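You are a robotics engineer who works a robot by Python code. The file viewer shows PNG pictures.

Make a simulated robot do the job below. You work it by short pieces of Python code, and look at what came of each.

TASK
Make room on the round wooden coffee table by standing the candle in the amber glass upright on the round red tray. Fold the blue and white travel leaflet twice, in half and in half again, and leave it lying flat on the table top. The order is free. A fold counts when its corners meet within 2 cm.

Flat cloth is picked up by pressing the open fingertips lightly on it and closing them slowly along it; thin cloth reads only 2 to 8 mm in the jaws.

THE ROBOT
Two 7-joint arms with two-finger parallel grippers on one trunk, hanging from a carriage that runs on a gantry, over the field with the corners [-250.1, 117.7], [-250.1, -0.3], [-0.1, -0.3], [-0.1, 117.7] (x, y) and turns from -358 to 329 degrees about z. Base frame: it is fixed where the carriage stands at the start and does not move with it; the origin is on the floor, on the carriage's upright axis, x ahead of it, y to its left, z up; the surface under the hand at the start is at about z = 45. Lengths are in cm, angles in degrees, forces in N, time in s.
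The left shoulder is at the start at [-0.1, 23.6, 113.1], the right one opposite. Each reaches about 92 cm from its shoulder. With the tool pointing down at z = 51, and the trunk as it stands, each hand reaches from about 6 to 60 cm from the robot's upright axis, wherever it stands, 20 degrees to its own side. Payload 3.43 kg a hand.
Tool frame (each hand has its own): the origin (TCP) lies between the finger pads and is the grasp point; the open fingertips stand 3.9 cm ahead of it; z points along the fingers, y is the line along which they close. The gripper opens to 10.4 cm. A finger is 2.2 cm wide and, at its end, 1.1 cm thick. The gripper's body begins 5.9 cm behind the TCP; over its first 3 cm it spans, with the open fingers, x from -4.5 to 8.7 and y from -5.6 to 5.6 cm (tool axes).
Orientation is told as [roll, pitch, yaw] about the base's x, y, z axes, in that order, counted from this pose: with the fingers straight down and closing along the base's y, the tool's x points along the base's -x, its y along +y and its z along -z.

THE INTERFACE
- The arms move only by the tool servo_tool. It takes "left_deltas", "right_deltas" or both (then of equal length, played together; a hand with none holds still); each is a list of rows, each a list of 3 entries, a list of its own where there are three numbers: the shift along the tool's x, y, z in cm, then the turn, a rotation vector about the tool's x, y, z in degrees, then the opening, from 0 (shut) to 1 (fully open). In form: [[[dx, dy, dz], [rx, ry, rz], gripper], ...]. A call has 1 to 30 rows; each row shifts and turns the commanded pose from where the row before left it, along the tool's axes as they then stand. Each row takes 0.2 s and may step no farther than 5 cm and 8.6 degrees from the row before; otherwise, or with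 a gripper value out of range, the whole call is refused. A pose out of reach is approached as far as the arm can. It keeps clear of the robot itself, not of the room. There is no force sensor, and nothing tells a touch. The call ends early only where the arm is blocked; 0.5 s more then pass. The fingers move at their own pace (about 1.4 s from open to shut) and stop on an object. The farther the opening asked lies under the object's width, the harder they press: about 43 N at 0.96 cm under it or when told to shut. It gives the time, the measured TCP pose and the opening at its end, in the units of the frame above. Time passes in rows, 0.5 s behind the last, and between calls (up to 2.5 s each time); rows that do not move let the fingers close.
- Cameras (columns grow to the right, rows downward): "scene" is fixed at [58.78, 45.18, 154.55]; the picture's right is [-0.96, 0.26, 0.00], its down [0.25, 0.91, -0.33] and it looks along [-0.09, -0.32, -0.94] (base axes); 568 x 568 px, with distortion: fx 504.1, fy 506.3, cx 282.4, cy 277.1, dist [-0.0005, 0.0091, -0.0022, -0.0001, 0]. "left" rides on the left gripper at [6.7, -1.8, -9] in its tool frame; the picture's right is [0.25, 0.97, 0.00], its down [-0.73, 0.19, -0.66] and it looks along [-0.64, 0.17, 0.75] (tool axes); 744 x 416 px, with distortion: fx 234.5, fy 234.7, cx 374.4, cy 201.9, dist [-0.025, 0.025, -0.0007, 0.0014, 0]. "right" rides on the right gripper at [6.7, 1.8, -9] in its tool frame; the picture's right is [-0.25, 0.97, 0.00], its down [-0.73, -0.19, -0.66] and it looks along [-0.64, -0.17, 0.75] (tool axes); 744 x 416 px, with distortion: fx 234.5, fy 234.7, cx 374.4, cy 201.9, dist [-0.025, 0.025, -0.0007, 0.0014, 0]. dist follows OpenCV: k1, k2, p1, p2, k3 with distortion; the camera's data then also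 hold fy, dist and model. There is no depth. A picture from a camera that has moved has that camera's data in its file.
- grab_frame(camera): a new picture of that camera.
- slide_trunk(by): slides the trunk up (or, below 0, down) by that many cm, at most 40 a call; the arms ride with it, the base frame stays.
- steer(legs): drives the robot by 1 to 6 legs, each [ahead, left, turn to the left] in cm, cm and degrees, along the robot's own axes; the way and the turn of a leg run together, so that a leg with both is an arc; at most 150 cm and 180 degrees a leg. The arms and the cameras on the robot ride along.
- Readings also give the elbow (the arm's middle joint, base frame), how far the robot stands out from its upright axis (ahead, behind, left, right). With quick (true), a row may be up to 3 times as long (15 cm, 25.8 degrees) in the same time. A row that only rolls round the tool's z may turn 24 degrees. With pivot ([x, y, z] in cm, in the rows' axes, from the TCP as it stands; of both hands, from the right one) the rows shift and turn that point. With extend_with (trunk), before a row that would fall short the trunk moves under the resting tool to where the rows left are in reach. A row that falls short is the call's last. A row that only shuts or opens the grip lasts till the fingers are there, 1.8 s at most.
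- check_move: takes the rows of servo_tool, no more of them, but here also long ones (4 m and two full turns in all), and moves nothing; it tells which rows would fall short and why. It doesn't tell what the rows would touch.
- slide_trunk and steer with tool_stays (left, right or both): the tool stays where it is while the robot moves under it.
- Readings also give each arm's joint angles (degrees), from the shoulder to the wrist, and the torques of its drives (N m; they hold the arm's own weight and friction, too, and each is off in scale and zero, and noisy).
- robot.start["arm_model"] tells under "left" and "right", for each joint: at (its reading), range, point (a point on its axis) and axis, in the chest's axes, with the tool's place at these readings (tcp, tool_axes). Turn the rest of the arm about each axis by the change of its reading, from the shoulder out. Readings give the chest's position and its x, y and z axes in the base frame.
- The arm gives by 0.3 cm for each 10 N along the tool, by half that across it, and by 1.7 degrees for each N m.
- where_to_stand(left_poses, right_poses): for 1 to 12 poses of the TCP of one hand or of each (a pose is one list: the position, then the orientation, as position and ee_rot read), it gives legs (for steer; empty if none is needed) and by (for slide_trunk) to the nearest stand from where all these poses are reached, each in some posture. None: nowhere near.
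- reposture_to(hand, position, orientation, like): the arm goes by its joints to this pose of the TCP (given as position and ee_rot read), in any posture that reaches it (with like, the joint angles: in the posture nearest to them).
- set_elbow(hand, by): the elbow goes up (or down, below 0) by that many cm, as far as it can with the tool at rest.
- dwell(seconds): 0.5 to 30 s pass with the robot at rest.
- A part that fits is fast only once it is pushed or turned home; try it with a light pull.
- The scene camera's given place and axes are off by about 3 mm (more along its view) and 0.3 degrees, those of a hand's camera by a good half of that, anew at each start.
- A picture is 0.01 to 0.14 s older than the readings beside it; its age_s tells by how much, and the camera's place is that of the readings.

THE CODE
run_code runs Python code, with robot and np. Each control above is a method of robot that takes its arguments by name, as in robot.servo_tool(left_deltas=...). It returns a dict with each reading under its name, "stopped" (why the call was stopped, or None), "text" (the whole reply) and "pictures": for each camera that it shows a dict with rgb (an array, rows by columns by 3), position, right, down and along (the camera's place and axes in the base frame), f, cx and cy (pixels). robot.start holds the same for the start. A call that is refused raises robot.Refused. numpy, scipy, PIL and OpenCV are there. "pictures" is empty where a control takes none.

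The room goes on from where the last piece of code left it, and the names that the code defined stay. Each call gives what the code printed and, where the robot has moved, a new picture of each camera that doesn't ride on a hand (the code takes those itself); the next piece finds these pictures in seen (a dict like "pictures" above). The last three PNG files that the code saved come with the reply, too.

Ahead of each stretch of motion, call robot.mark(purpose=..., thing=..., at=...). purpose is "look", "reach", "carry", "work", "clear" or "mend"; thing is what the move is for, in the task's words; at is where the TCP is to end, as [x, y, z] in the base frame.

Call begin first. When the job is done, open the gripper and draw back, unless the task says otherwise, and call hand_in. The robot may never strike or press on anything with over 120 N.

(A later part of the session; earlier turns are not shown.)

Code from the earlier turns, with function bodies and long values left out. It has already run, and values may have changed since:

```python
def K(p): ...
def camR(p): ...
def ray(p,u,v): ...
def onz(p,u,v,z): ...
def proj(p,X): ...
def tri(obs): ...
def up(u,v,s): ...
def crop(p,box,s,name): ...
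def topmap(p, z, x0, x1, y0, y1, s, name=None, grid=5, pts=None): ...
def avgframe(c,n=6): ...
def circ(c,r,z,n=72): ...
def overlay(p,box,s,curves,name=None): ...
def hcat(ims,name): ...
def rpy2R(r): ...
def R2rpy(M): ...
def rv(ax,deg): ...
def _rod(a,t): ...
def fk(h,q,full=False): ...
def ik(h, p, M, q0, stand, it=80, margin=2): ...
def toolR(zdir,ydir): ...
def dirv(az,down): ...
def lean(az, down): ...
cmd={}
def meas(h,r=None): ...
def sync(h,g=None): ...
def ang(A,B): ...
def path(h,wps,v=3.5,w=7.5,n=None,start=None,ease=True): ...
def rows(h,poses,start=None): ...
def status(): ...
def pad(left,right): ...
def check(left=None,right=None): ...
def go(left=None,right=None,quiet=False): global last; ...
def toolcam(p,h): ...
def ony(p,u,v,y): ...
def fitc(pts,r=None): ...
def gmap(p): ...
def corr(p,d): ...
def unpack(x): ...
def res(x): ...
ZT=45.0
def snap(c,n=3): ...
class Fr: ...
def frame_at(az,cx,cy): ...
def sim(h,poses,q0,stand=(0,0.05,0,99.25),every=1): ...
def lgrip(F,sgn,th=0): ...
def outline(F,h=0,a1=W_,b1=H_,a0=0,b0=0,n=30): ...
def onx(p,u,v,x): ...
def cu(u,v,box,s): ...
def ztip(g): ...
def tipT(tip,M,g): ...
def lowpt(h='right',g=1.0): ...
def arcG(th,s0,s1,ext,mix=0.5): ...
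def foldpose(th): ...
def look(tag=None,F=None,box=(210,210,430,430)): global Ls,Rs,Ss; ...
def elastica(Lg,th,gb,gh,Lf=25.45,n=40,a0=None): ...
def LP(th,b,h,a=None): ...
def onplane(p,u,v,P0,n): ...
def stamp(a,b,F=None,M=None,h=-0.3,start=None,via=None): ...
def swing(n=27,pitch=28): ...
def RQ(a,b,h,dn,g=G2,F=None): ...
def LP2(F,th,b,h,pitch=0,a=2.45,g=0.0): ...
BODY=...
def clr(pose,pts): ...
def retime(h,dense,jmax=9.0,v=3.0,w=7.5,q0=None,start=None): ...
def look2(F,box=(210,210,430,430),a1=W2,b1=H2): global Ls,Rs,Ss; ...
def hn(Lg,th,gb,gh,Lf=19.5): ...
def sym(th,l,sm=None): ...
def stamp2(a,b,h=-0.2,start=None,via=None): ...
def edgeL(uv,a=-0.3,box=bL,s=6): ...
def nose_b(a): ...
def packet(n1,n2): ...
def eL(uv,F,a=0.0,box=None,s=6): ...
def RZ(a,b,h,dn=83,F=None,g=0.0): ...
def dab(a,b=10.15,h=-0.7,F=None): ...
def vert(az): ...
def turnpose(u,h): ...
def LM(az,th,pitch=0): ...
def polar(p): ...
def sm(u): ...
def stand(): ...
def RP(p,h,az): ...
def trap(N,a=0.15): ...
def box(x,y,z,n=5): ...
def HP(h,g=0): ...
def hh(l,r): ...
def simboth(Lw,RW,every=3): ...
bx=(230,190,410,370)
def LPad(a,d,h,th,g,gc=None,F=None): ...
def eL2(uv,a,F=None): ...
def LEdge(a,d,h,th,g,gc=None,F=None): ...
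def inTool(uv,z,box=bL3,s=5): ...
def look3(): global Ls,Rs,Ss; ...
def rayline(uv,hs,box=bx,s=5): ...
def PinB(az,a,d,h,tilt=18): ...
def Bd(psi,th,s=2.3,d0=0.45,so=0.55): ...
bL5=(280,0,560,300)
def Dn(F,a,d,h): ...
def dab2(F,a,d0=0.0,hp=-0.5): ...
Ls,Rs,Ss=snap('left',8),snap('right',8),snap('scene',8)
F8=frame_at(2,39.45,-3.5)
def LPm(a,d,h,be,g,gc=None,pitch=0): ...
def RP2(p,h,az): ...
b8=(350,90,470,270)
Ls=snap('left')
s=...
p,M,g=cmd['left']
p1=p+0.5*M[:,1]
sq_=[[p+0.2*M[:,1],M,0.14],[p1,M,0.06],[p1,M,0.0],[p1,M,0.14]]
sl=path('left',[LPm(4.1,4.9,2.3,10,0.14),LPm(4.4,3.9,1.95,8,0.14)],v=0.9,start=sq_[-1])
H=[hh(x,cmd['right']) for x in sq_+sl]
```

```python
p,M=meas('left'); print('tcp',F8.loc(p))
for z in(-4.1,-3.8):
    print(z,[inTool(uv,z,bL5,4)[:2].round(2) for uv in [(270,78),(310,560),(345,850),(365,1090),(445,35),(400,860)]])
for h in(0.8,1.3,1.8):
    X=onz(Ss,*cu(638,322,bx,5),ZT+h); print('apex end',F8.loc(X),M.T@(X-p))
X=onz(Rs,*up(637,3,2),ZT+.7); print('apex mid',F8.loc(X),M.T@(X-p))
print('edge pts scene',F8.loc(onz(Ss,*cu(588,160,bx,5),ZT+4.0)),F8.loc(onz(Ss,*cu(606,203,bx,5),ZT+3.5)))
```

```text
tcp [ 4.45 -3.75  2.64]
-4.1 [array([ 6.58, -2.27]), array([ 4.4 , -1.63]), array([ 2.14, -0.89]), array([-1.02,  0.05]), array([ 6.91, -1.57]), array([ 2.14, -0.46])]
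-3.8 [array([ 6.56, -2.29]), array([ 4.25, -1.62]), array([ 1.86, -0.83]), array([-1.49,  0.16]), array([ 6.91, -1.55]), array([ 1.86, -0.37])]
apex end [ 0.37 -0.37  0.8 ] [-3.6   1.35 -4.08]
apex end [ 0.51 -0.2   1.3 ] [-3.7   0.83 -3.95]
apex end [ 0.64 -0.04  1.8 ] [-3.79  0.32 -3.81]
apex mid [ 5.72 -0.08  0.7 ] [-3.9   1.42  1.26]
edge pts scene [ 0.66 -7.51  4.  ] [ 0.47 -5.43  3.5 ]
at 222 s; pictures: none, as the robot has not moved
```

```python
offR=np.array([0.25,0.1,-0.08])
p,M,g=cmd['left']; p1=p+0.25*M[:,1]
Lw=[[p+0.1*M[:,1],M,0.06],[p1,M,0.0]]
pR,MR,_=cmd['right']; a0=F8.az
Rw=[[pR+[0,0,h],MR,0.0] for h in(0.5,1.4)]
Rw+=path('right',[RP2(F8.P(12.2,0.9,0),2.8,a0+10),RP2(F8.P(9.0,2.3,0),3.2,a0+55),RP2(F8.P(5.8,2.2,0),2.6,a0+90)],v=2.5,start=Rw[-1])
H=[hh(Lw[-1],x) for x in Rw]; print(H,hh(Lw[-1],RP2(F8.P(5.6,1.1,0),0,a0+90)))
if min(H)>1.0:
    robot.mark(purpose='mend',thing='travel leaflet: clamp the flap, bring the right fingertip round as a stop',at=[float(v) for v in Rw[-1][0]])
    r=go(left=Lw,quiet=True); r=go(right=Rw); look3(); overlay(Ls,(280,0,560,300),4,[],'a.png')
```

```text
[4.1, 4.6, 4.7, 4.9, 4.9, 4.9, 4.5, 4.1, 3.9, 3.6, 3.5, 3.3, 3.1, 2.9, 2.6, 2.7, 2.5, 2.5] 1.0
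left pos [34.67  5.31 47.54] err [-0.46  0.27 -0.01] rot err [0.19 0.3  0.06] open 0.17 q [-55.1, -24.6, 3.7, 85.2, 55.1, 71.2, 17.7] tau [-0.2, 3.8, 8.7, 8.66, -1.02, 0.23, 0.02]
right pos [35.99 11.41 49.65] err [ 0.17  0.19 -0.08] rot err [0.2  0.01 0.2 ] open 0.0 q [-43.9, -8.9, 61.3, 36.5, 34.5, -107.7, -13.8] tau [-0.13, 11.87, 20.74, 12.83, -0.03, -0.06, 0.05]
t 227.7 chest [0.01, 0.0, 98.39] stopped None
at 228 s; pictures: scene, b.png, c.png, a.png
```

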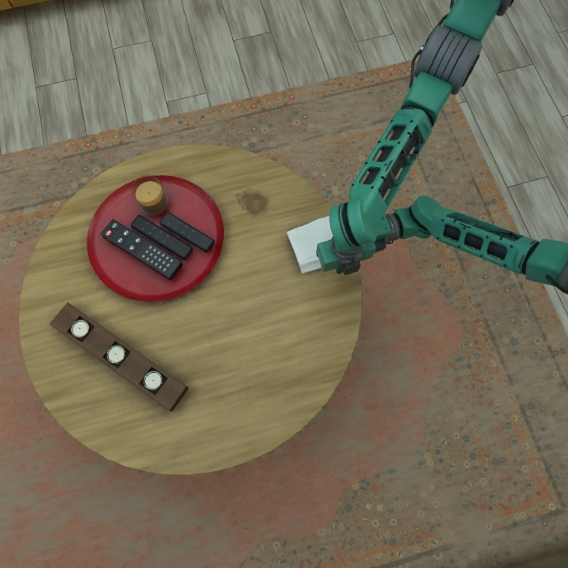

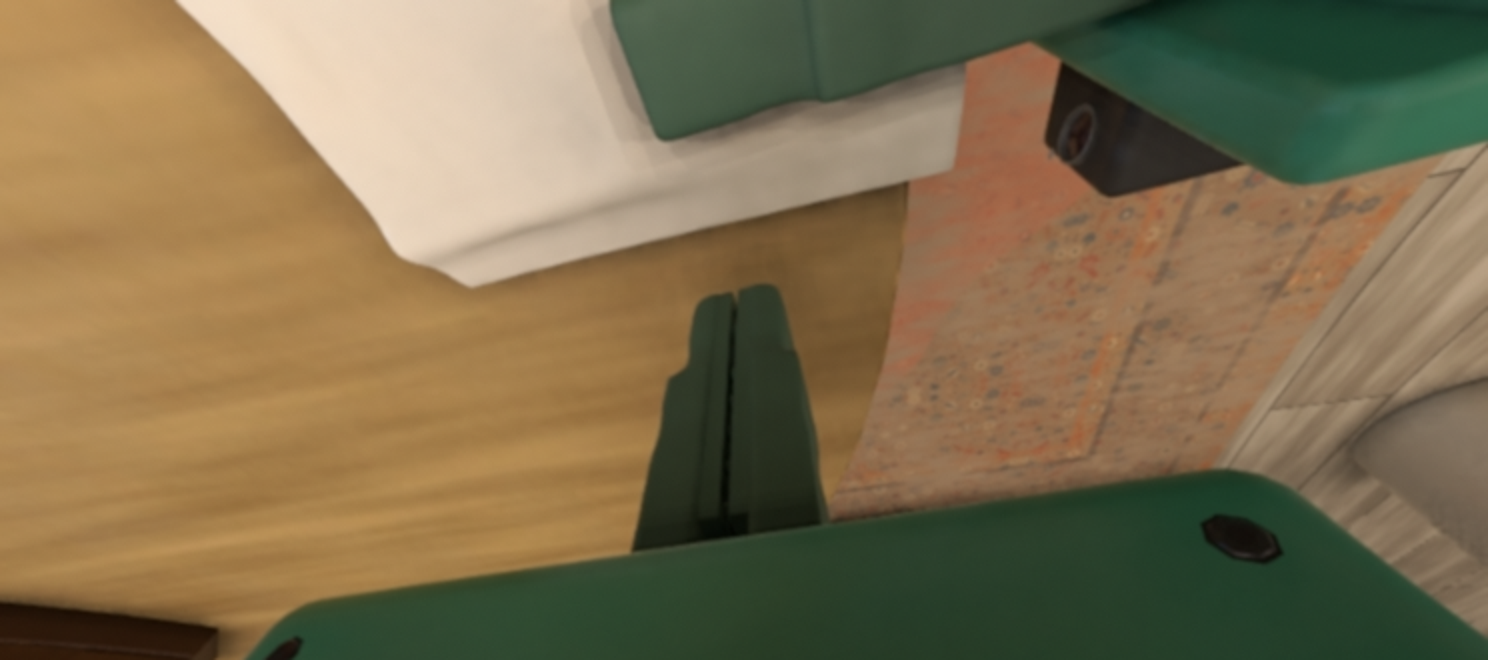

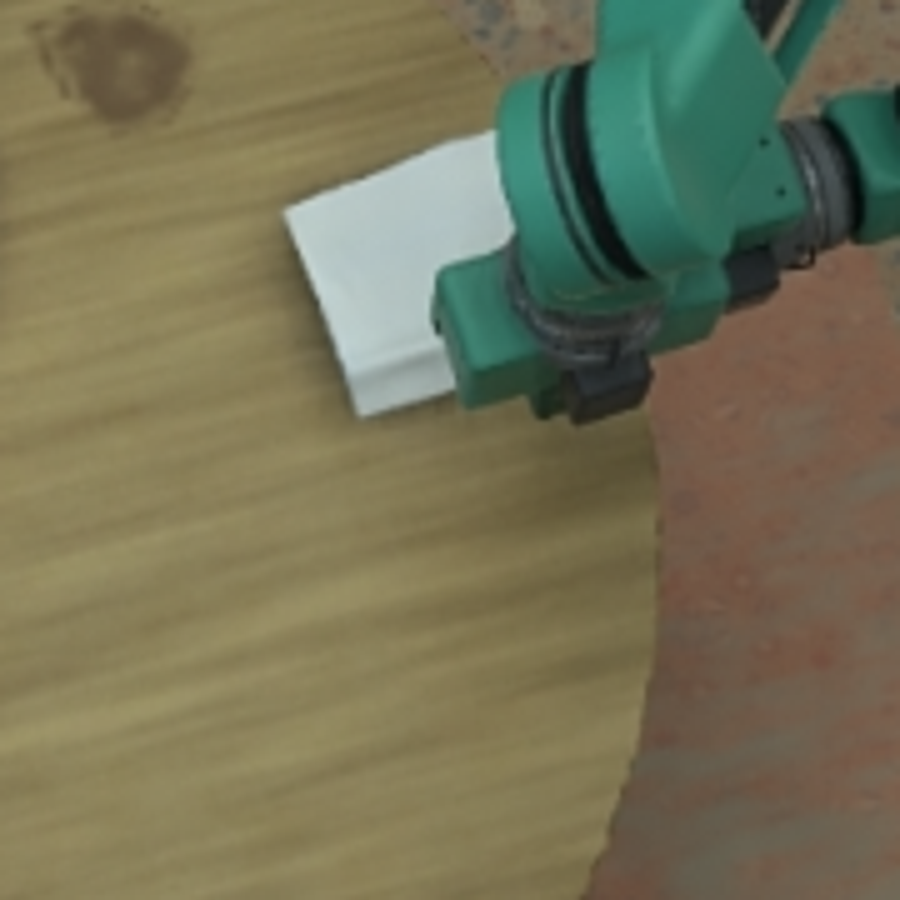

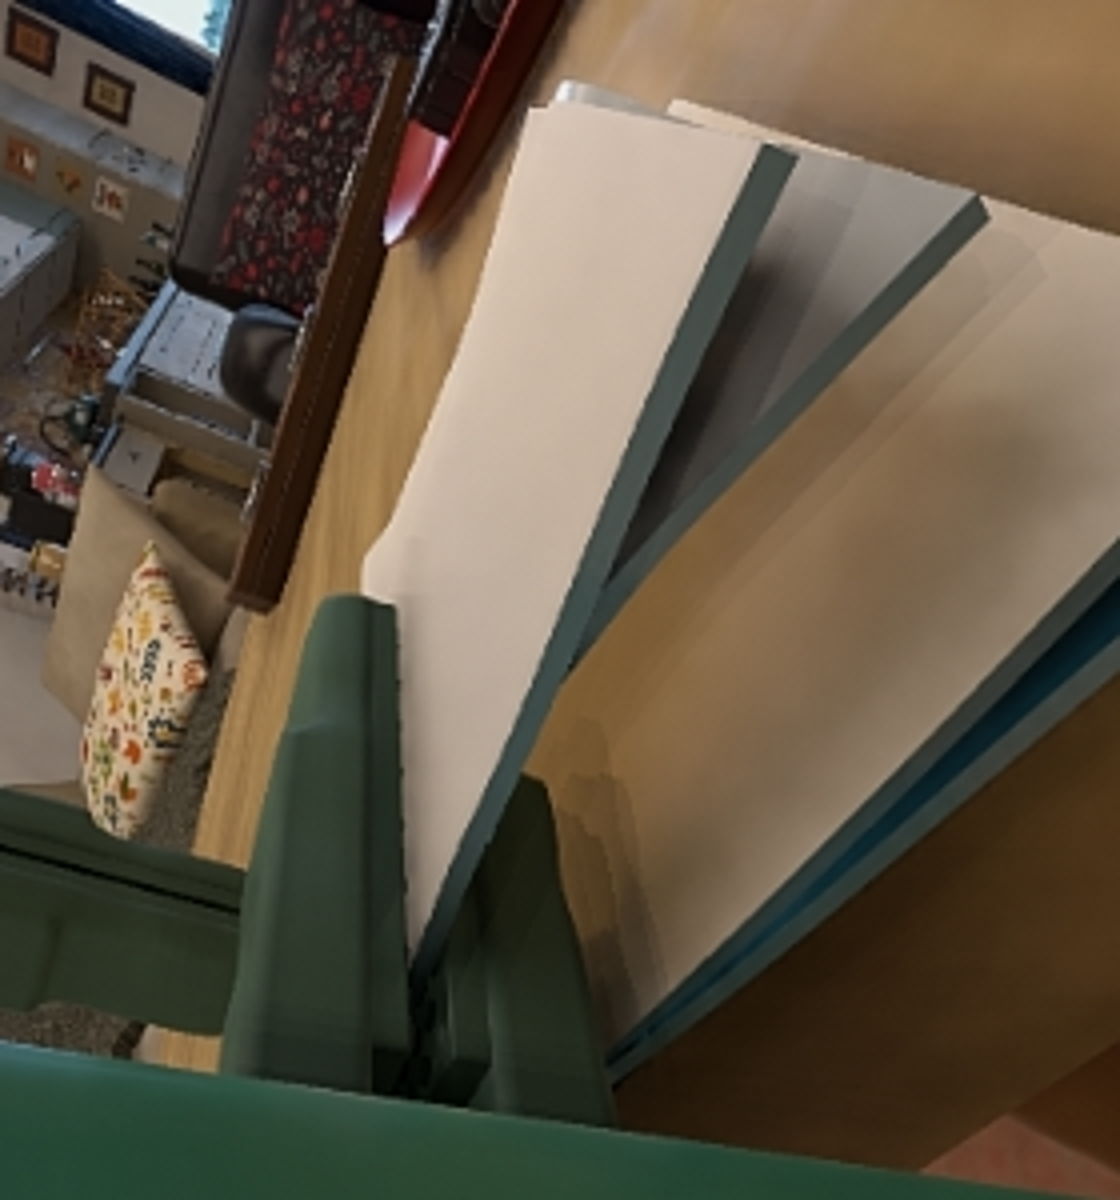

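```python
p,M=meas('left'); print('tcp',F8.loc(p),'edge',F8.loc(p-1.1*M[:,0]))
X=M.T@(onplane(Ls,*cu(416,978,bL5,4),p+1.1*M[:,0],M[:,0])-p); print('leaf edge at pad',X,F8.loc(p+M@X))
for a_ in(0.1,0.35,0.6):
    Y=onplane(Rs,*up(955,170,2),F8.P(a_,0),F8.e1); print(F8.loc(Y),M.T@(Y-p))
X,e=tri([(Ss,*cu(361,418,bx,5)),(Rs,*up(470,288,2))]); print('apex spine end',F8.loc(X),e,M.T@(X-p))
for h in(0.6,1.0,1.4): print(F8.loc(onz(Rs,*up(740,223,2),ZT+h)))
```

```text
tcp [ 4.19 -3.76  2.54] edge [ 4.19 -2.67  2.39]
leaf edge at pad [ 1.1   0.19 -4.34] [-0.15 -4.88  2.53]
[ 0.1  -0.02  1.24] [-3.89  0.8  -4.08]
[ 0.35 -0.29  2.01] [-3.52  0.07 -3.83]
[ 0.6  -0.56  2.78] [-3.14 -0.65 -3.59]
apex spine end [14.1   0.03  0.43] [0.07, 0.07] [-4.03  1.53  9.92]
[5.57 0.13 0.6 ]
[ 5.52 -0.01  1.  ]
[ 5.48 -0.15  1.4 ]
at 228 s; pictures: none, as the robot has not moved
```

```python
offR=np.array([0.2,0.15,-0.08]); offL=np.array([-0.35,0.25,-0.12])
def LEm(d,h,be,g=0.0,a=4.3): return LPm(a,d+1.1*np.cos(np.radians(be)),h+1.1*np.sin(np.radians(be)),be,g)
def Bm(psi,be,s=2.15,so=0.75):
    c=np.radians(psi); t=np.radians(be); return LEm(-0.3+s*np.cos(c)+so*np.cos(t),0.22+s*np.sin(c)+so*np.sin(t),be)
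Rw=path('right',[RP2(F8.P(5.8,1.6,0),1.0,a0+90),RP2(F8.P(5.8,1.42,0),-0.05,a0+90)],v=0.9)
L1=path('left',[LEm(2.6,1.8,8)],n=len(Rw))
L2=path('left',[Bm(40,7),Bm(56,1),Bm(72,-5),Bm(86,-11)],v=0.5,w=4,start=L1[-1])
Lw=L1+L2; H=[hh(x,Rw[min(i,len(Rw)-1)]) for i,x in enumerate(Lw)]
print(H,[clr(x,BODY) for x in Lw],[clr(x,box((-1.1,1.1),(-1.4,1.4),(-5.5,2.05),3)) for x in Lw])
```

```text
[2.2, 1.7, 1.4, 1.3, 1.3, 1.3, 1.3, 1.3, 1.3, 1.3, 1.3, 1.2, 1.1] [1.4, 1.4, 1.4, 1.4, 1.4, 1.5, 1.5, 1.5, 1.5, 1.4, 1.4, 1.4, 1.4] [0.9, 0.8, 0.7, 0.6, 0.5, 0.5, 0.4, 0.6, 0.8, 0.8, 0.7, 0.6, 0.5]
at 228 s; pictures: none, as the robot has not moved
```

```python
robot.mark(purpose='mend',thing='travel leaflet: overbend the flap next to the fold so it stays down',at=[float(v) for v in Lw[-1][0]])
r=go(left=Lw,right=Rw); look3(); overlay(Ls,(280,0,560,300),4,[],'a.png')
p,M=meas('left'); print('edge',F8.loc(p-1.1*M[:,0]),'wall',F8.loc(meas('right')[0]))
```

```text
left pos [34.69  7.4  47.03] err [-0.37  0.24 -0.1 ] rot err [ 0.09  0.4  -0.12] open 0.17 q [-51.8, -27.2, 4.2, 85.9, 53.2, 68.0, 2.4] tau [-0.02, 1.62, 7.61, 8.89, -0.8, 0.6, -0.03]
right pos [36.09 10.49 47.06] err [ 0.19  0.1  -0.02] rot err [0.1 0.  0.2] open 0.0 q [-43.3, -8.5, 58.4, 36.2, 32.6, -103.7, -16.3] tau [0.25, 11.05, 18.46, 10.8, -0.16, 0.0, -0.06]
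t 230.6 chest [-0.17, 0.01, 98.38] stopped None
edge [ 4.29 -0.59  2.24] wall [5.79 1.37 2.06]
at 231 s; pictures: scene, b.png, c.png, a.png
```

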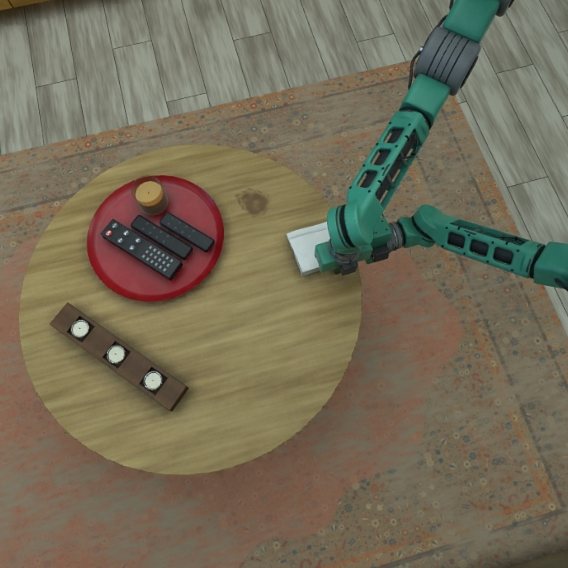

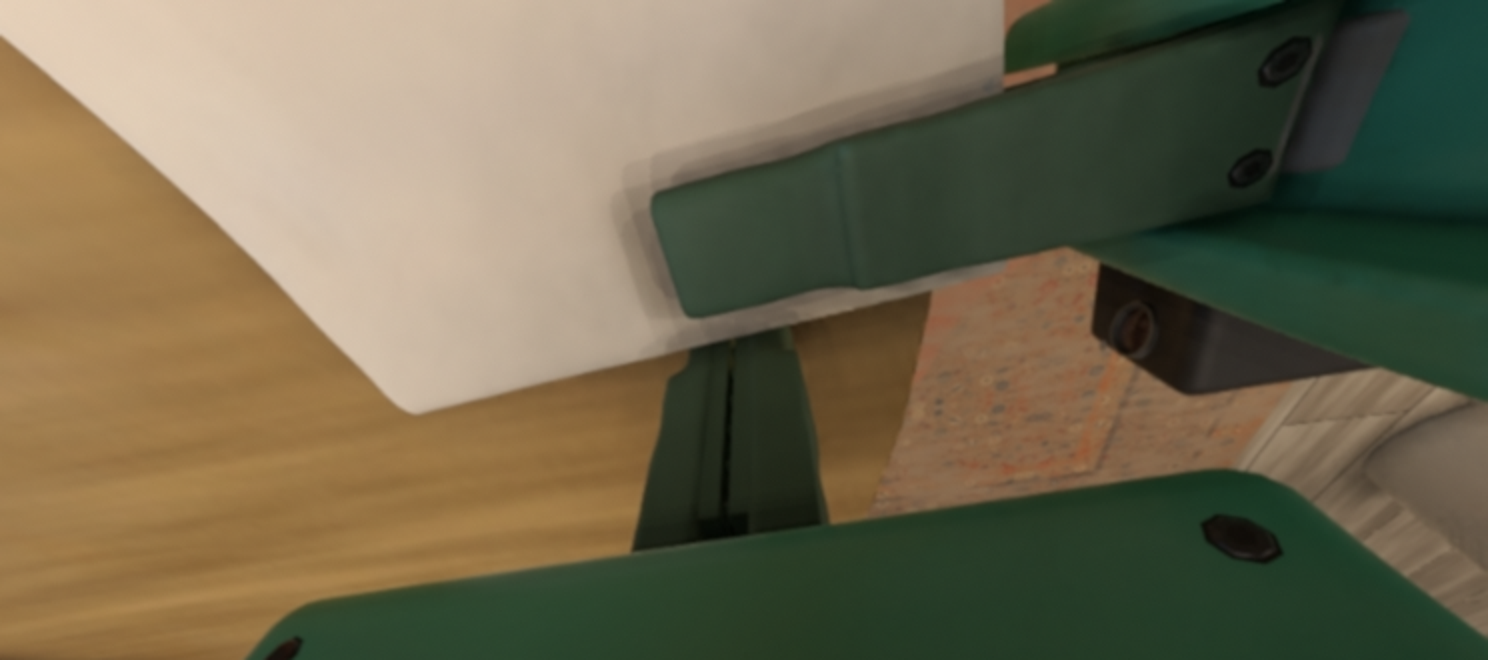

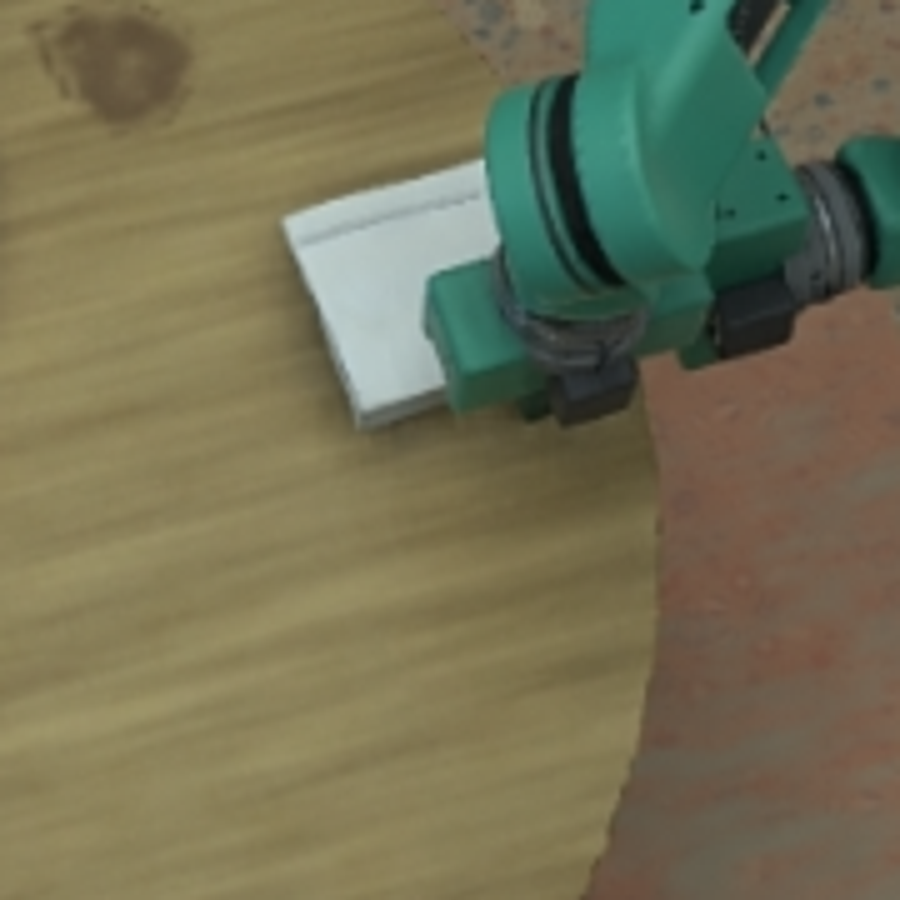

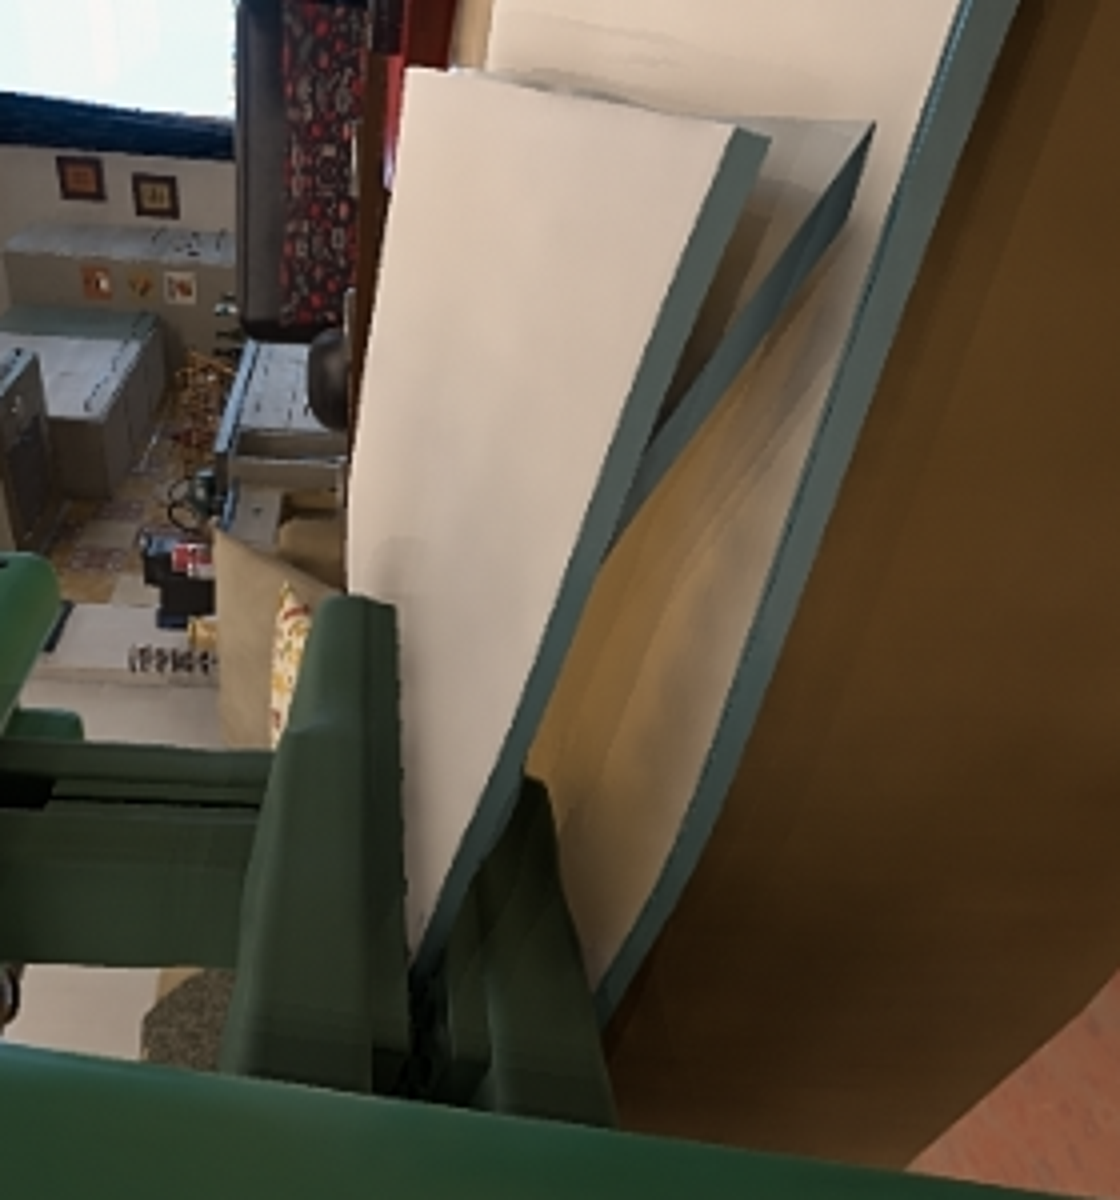

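```python
print('ridge',[F8.loc(onz(Rs,*up(*uv,2),ZT+2.3)) for uv in[(415,413),(740,339),(1003,268)]])
Lw=path('left',[Bm(70,-7),Bm(52,-3)],v=0.5,w=4)
p,M,_=Lw[-1]; e=LEm(1.85,1.8,-3,0.16)
Lw+=[[p+(e[0]-p)*0.2,M,0.16],[p+(e[0]-p)*0.6,M,0.16],e]
print([clr(x,box((-1.1,1.1),(-1.4,1.4+5.2*x[2]),(-5.5,2.05),3)) for x in Lw])
robot.mark(purpose='mend',thing='travel leaflet: bring the flap back and let go',at=[float(v) for v in Lw[-1][0]])
r=go(left=Lw); look3(); overlay(Ls,(280,0,560,300),4,[],'a.png')
```

```text
ridge [array([14.1 ,  0.32,  2.3 ]), array([5.66, 0.26, 2.3 ]), array([ 0.29, -0.04,  2.3 ])]
[0.6, 0.6, 0.6, 0.5, -0.2, 0.1, 0.4]
left pos [34.59  6.1  47.37] err [-0.51  0.27 -0.32] rot err [-0.01  0.3   0.02] open 1.65 q [-54.0, -26.0, 4.4, 85.4, 54.3, 70.2, 8.1] tau [-1.09, 2.02, 7.73, 7.92, -0.63, 0.23, -0.05]
right pos [36.09 10.49 47.06] err [ 0.19  0.1  -0.02] rot err [-0. -0. -0.] open 0.0 q [-43.3, -8.4, 58.3, 36.1, 32.5, -103.8, -16.3] tau [0.19, 10.15, 16.64, 9.06, -0.26, 0.53, 0.14]
t 232.3 chest [-0.18, 0.01, 98.38] stopped None
at 232 s; pictures: scene, b.png, c.png, a.png
```

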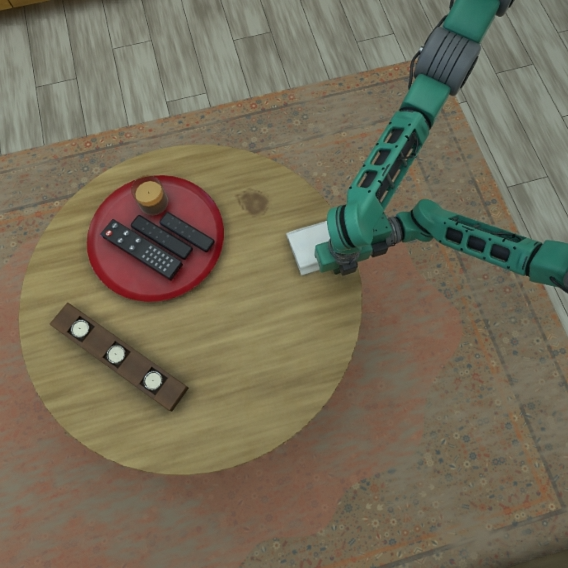

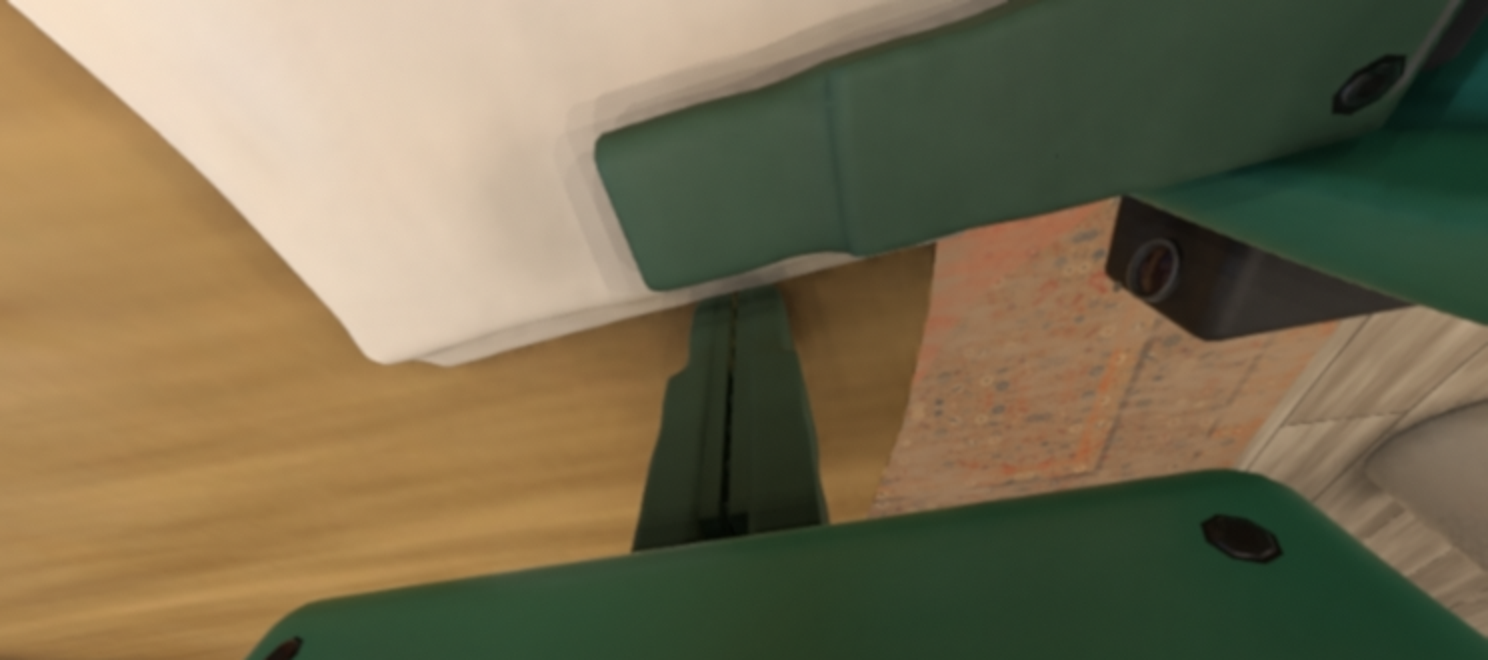

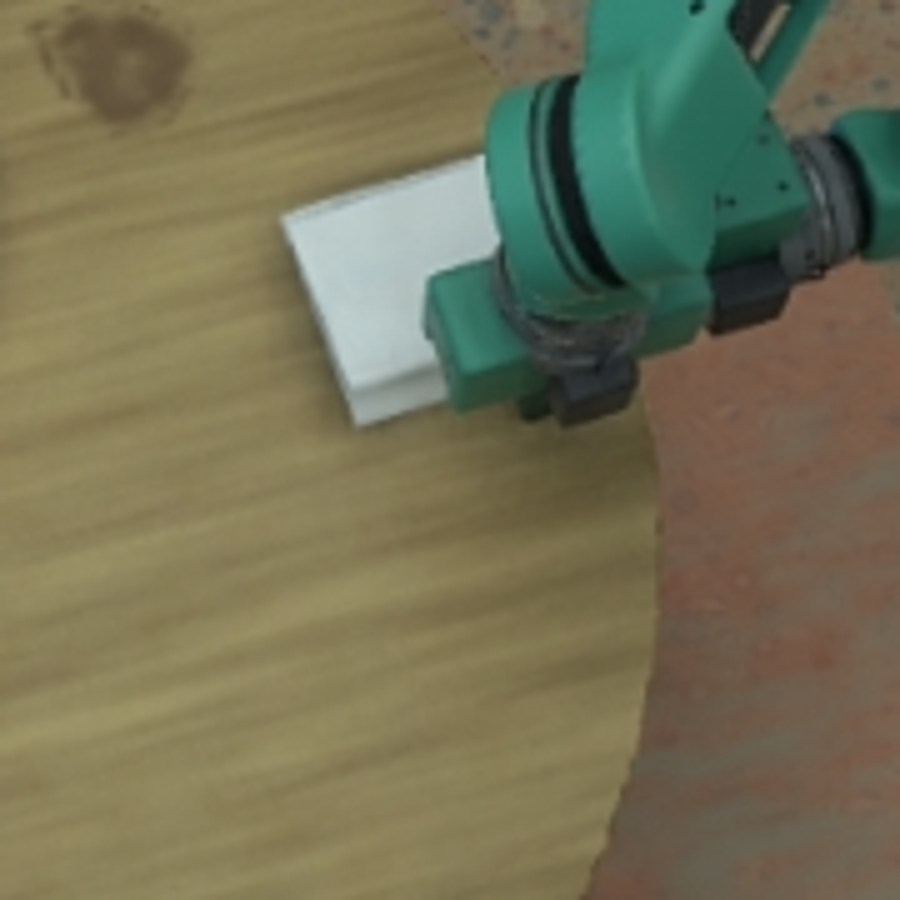

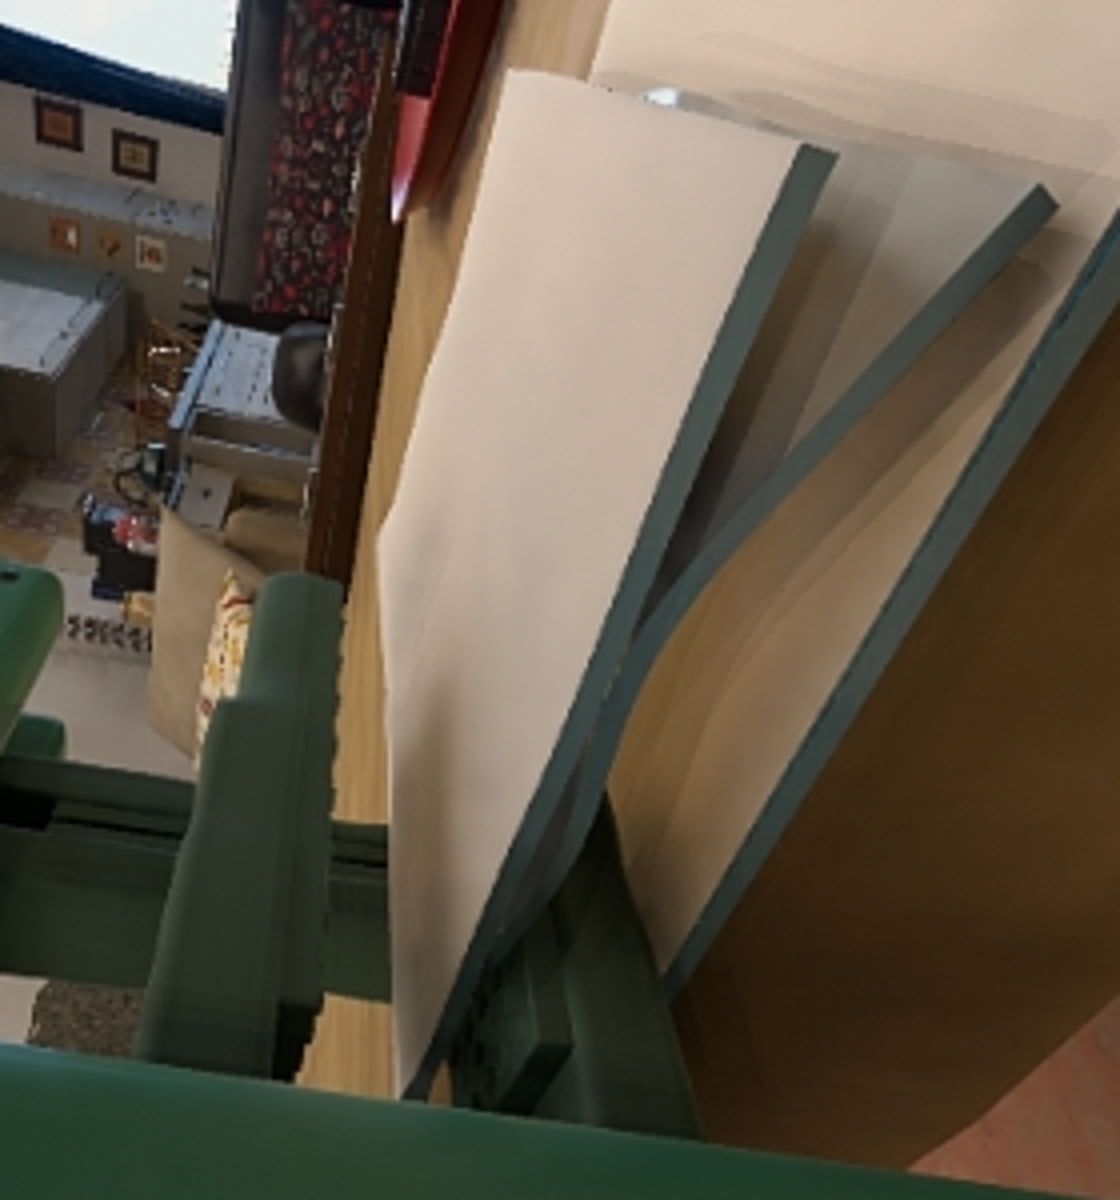

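```python
p,M=meas('left'); print('tcp',F8.loc(p))
for a_ in(-0.15,0.15): print(a_,[[float(v) for v in eL(uv,F8,a_,bL5,4)[1:].round(2)] for uv in [(820,148),(640,580),(470,990),(1048,195),(560,880),(1110,260),(690,990)]])
print('apex spine end',F8.loc(onz(Rs,*up(446,366,2),ZT+.3)),'mid',F8.loc(onz(Rs,*up(740,290,2),ZT+.3)))
```

```text
tcp [ 4.14 -2.97  2.37]
-0.15 [[-9.74, 1.88], [-7.62, 1.87], [-3.73, 1.85], [-9.78, 0.79], [-5.15, 1.52], [-9.61, 0.33], [-4.09, -0.0]]
0.15 [[-9.74, 1.76], [-7.49, 1.75], [-3.36, 1.72], [-9.77, 0.6], [-4.87, 1.38], [-9.59, 0.12], [-3.75, -0.24]]
apex spine end [14.32  0.29  0.3 ] mid [5.67 0.14 0.3 ]
at 232 s; pictures: none, as the robot has not moved
```

```python
offR=np.array([0.22,0.12,-0.08]); aw=F8.az+90
pin=path('right',[RP2(F8.P(6.3,1.9,0),1.2,aw),RP2(F8.P(9.5,1.7,0),2.3,aw),RP2(F8.P(12.7,0.75,0),1.9,aw),RP2(F8.P(12.9,0.5,0),0.9,aw)],v=2.0)+[RP2(F8.P(12.9,0.3,0),0.25,aw),RP2(F8.P(12.9,0.25,0),-0.3,aw)]
p,M,g=cmd['left']; us=trap(10,.25)
Lout=[[p-F8.e1*6.5*u+np.array([0,0,0.15])*sm(u*4),M,g] for u in us]; drag=[RP2(F8.P(12.9+4.5*u,0.25,0),-0.3,aw) for u in us]
H=[hh(cmd['left'],x) for x in pin]; print(H); rc=check(None,pin+drag)
if min(H)>1.0 and 'every row' in rc['text']:
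    robot.mark(purpose='reach',thing='travel leaflet: pin the spine end of the fold',at=[float(v) for v in pin[-1][0]])
    r=go(right=pin,quiet=True)
    robot.mark(purpose='carry',thing='travel leaflet: slide it off the left fingers, wholly onto the table',at=[float(v) for v in drag[-1][0]])
    r=go(left=Lout,right=drag,quiet=True)
    pR,MR,_=cmd['right']; lift=[[pR+[0,0,h]+F8.e2*b,MR,0.0] for h,b in((0.6,0),(1.5,0.3),(2.6,0.8),(3.6,1.3))]
    robot.mark(purpose='clear',thing='travel leaflet',at=[float(v) for v in lift[-1][0]])
    r=go(right=lift); look3(); overlay(Ls,(280,0,560,300),4,[],'a.png')
```

```text
[1.6, 2.7, 2.7, 3.0, 3.9, 4.5, 4.0, 3.3, 2.8]
every row is in reach
left pos [28.41  5.84 47.91] err [-0.2   0.24  0.07] rot err [0.09 0.2  0.01] open 1.68 q [-69.1, -29.8, 4.4, 87.5, 55.6, 87.2, 0.6] tau [-0.38, 2.06, 7.39, 8.56, -1.19, 0.16, 0.01]
right pos [47.5  11.03 50.25] err [ 0.03  0.07 -0.18] rot err [-0. -0. -0.] open 0.0 q [-35.9, 21.6, 41.2, 20.2, 30.7, -99.9, -25.4] tau [-0.15, 17.02, 20.83, 12.45, 0.13, -0.12, -0.05]
t 238.8 chest [-0.16, 0.13, 99.12] stopped None
at 239 s; pictures: scene, b.png, c.png, a.png
```

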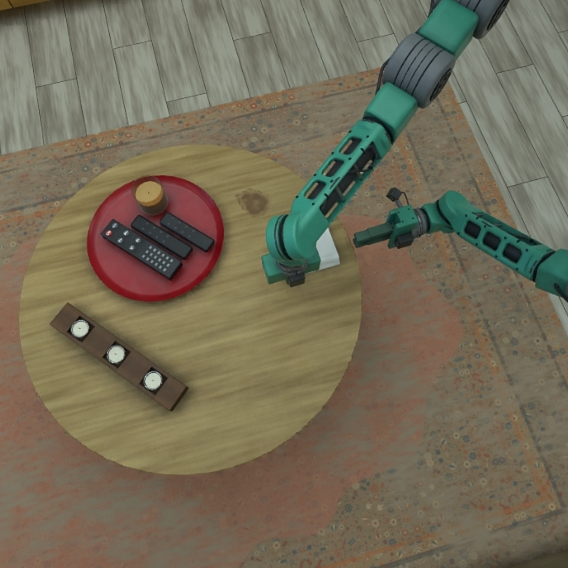

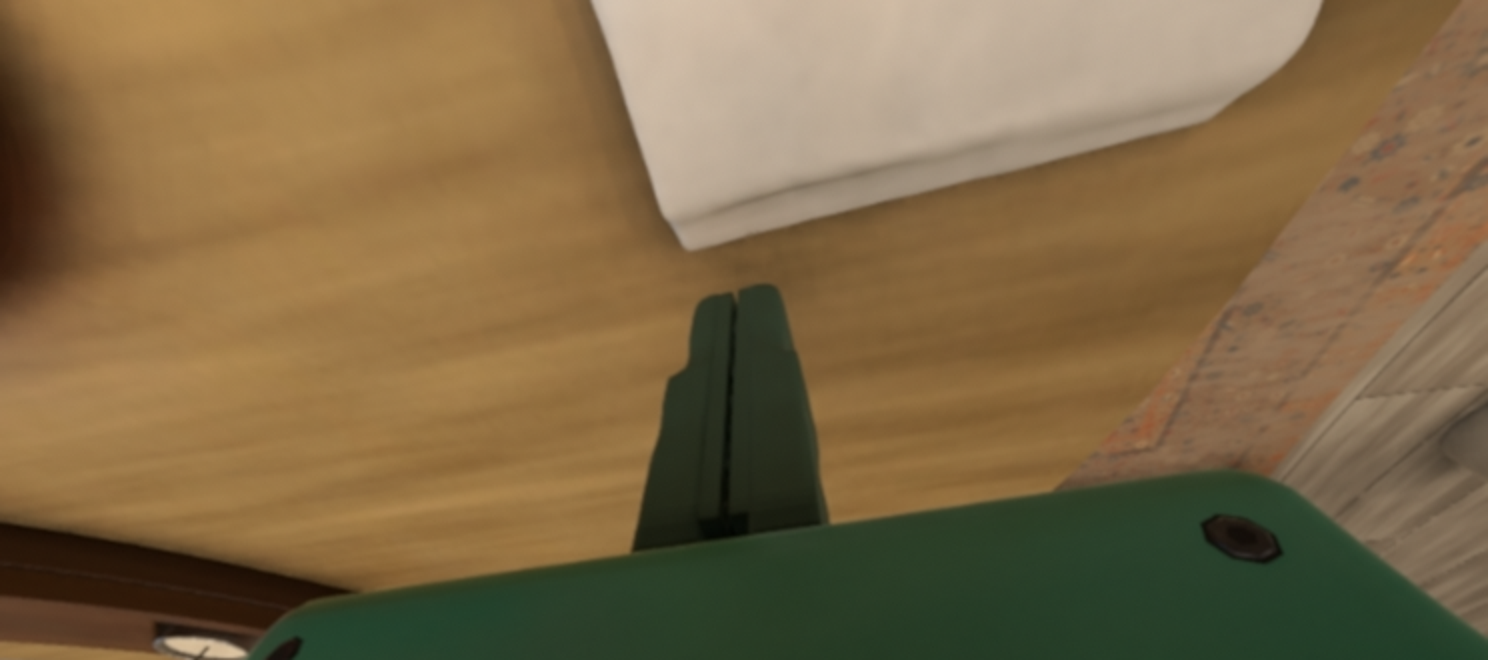

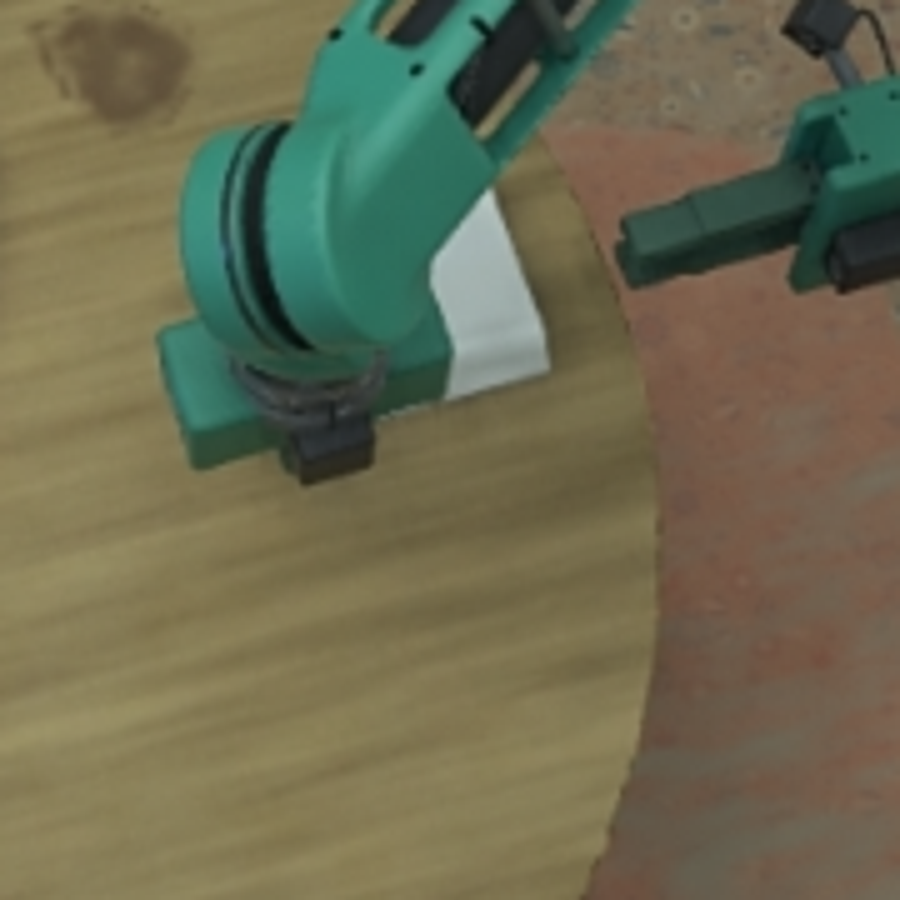

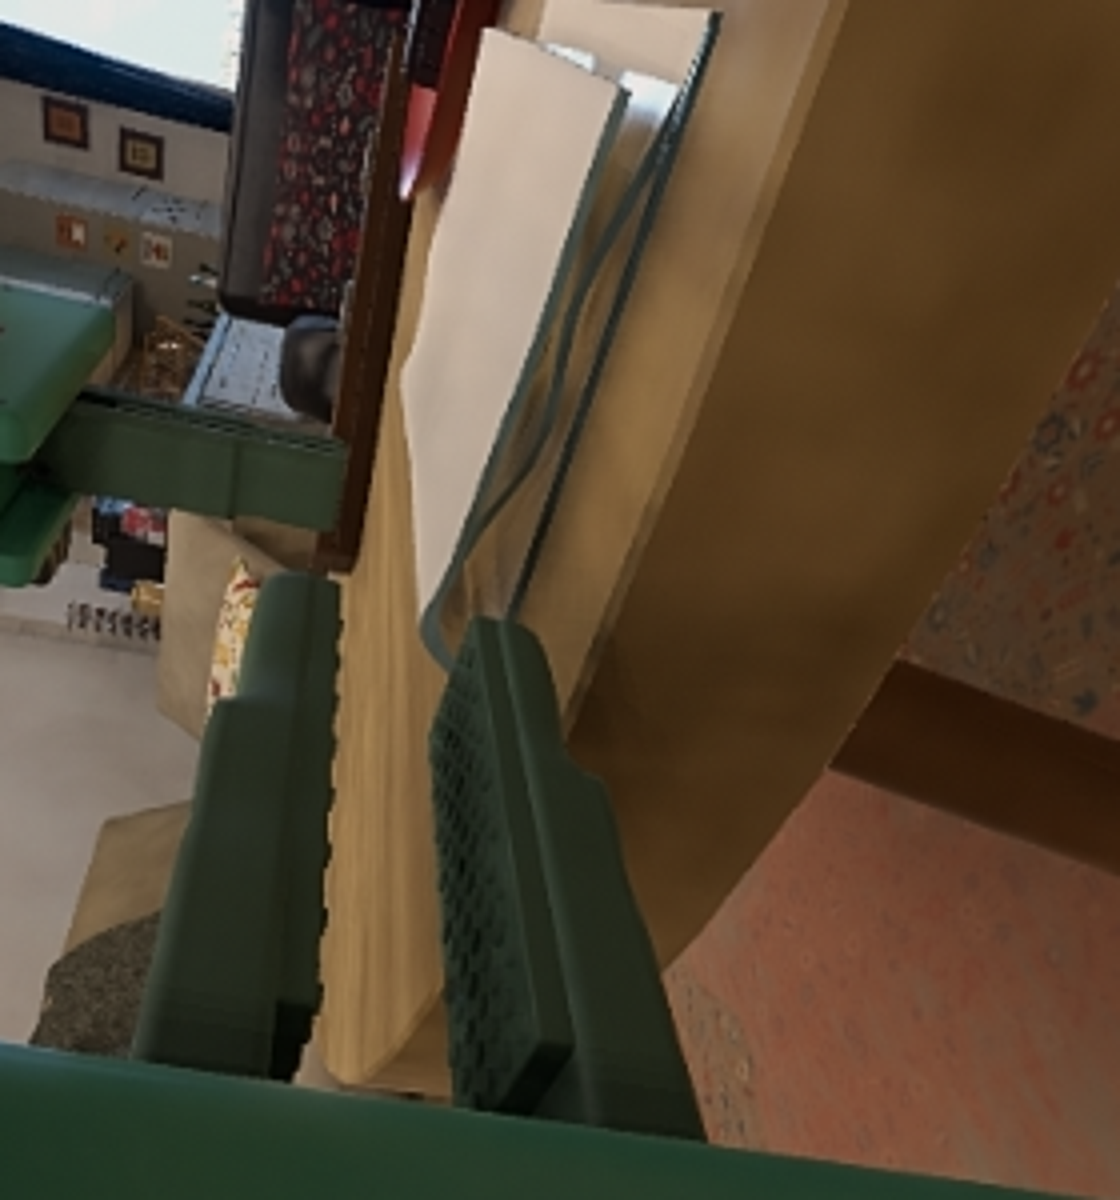

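```python
Ls=snap('left',6)
A1=onz(Ss,*cu(550,371,bx,5),ZT+.25); A1r=onz(Rs,*up(1213,118,2),ZT+.25); A2=onz(Rs,*up(690,251,2),ZT+.25); print('apex',F8.loc(A1),F8.loc(A1r),F8.loc(A2))
Xb=onz(Ls,*cu(720,12,bL5,4),ZT+0.0); print('bottom corner on table',F8.loc(Xb))
d=A2-A1; F9=Fr(A1[:2],np.degrees(np.arctan2(d[1],d[0]))); print(F9.az)
for a_ in(-0.2,0.2): print(a_,[[float(v) for v in eL(uv,F9,a_,bL5,4)[1:].round(2)] for uv in [(626,90),(560,275),(490,470),(428,622),(675,88),(718,12),(515,610)]])
overlay(Ls,(385,0,475,60),12,[],'a.png')
```

```text
apex [4.96 0.5  0.25] [5.04 0.21 0.25] [18.97  0.06  0.25]
bottom corner on table [  4.67 -10.78   0.  ]
0.21941837094091318
-0.2 [[-10.32, 0.95], [-8.06, 1.09], [-4.98, 1.28], [-1.86, 1.62], [-10.47, 0.32], [-11.28, 0.1], [-2.45, 0.07]]
0.2 [[-10.3, 0.86], [-7.98, 1.0], [-4.82, 1.2], [-1.62, 1.55], [-10.45, 0.21], [-11.28, -0.01], [-2.23, -0.04]]
at 239 s; pictures: a.png
```

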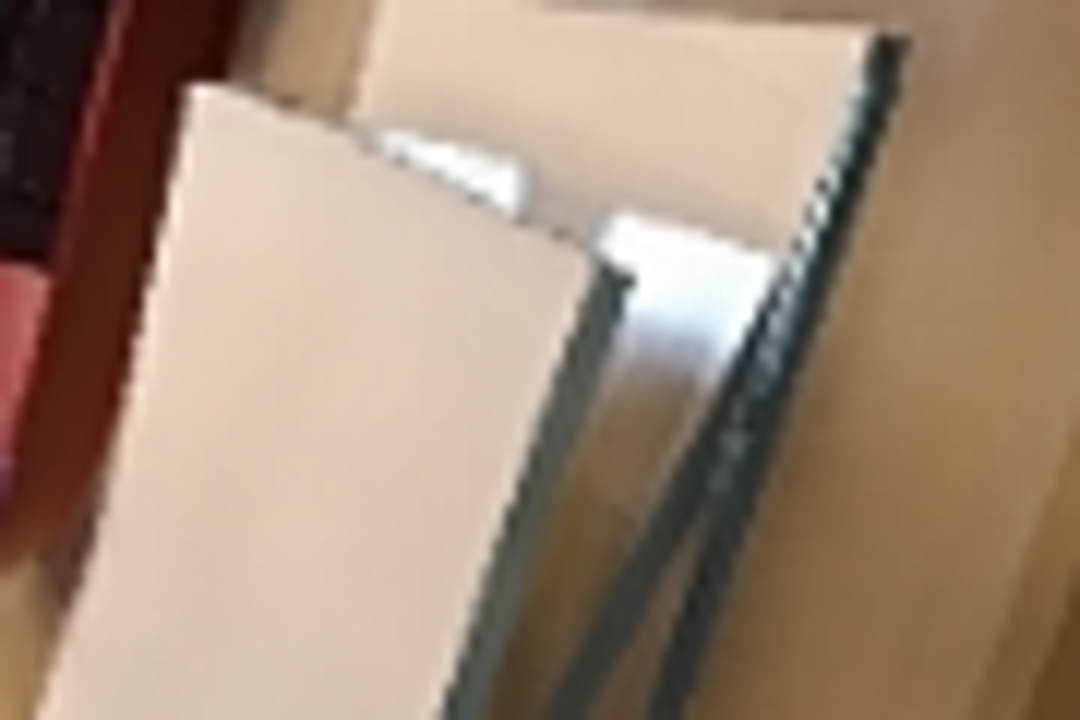

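```python
pR,MR,_=cmd['right']
Rw=path('right',[[np.array([46.5,4.0,55.0]),MR,0.3],[np.array([44.0,-9.0,56.5]),MR,1.0]],v=3.5)
H=[hh(cmd['left'],x) for x in Rw]; print(H)
robot.mark(purpose='clear',thing='travel leaflet',at=[44.0,-9.0,56.5])
r=go(right=Rw); Ls,Rs,Ss=snap('left',6),snap('right',6),snap('scene',6)
overlay(Rs,(0,0,744,330),2,[],'b.png'); bS2=(255,205,360,300); overlay(Ss,bS2,10,[],'c.png'); overlay(Ls,(280,0,560,300),4,[],'a.png')
```

```text
[13.0, 13.7, 13.3, 12.3, 11.6, 11.6, 12.3, 13.7, 14.4]
left pos [28.42  5.88 47.9 ] err [-0.19  0.28  0.06] rot err [0.09 0.2  0.01] open 1.68 q [-69.1, -29.8, 4.4, 87.5, 55.6, 87.2, 0.6] tau [-0.85, 2.46, 7.54, 8.47, -1.19, 0.21, -0.03]
right pos [44.2  -9.01 56.53] err [ 0.2  -0.01  0.03] rot err [ 0.21 -0.19  0.1 ] open 10.37 q [-18.1, -23.1, 74.6, 45.5, 40.6, -119.3, -33.5] tau [-0.22, 10.63, 20.43, 12.44, -0.11, -0.23, 0.04]
t 241.1 chest [-0.15, 0.16, 99.12] stopped None
at 241 s; pictures: scene, b.png, c.png, a.png
```

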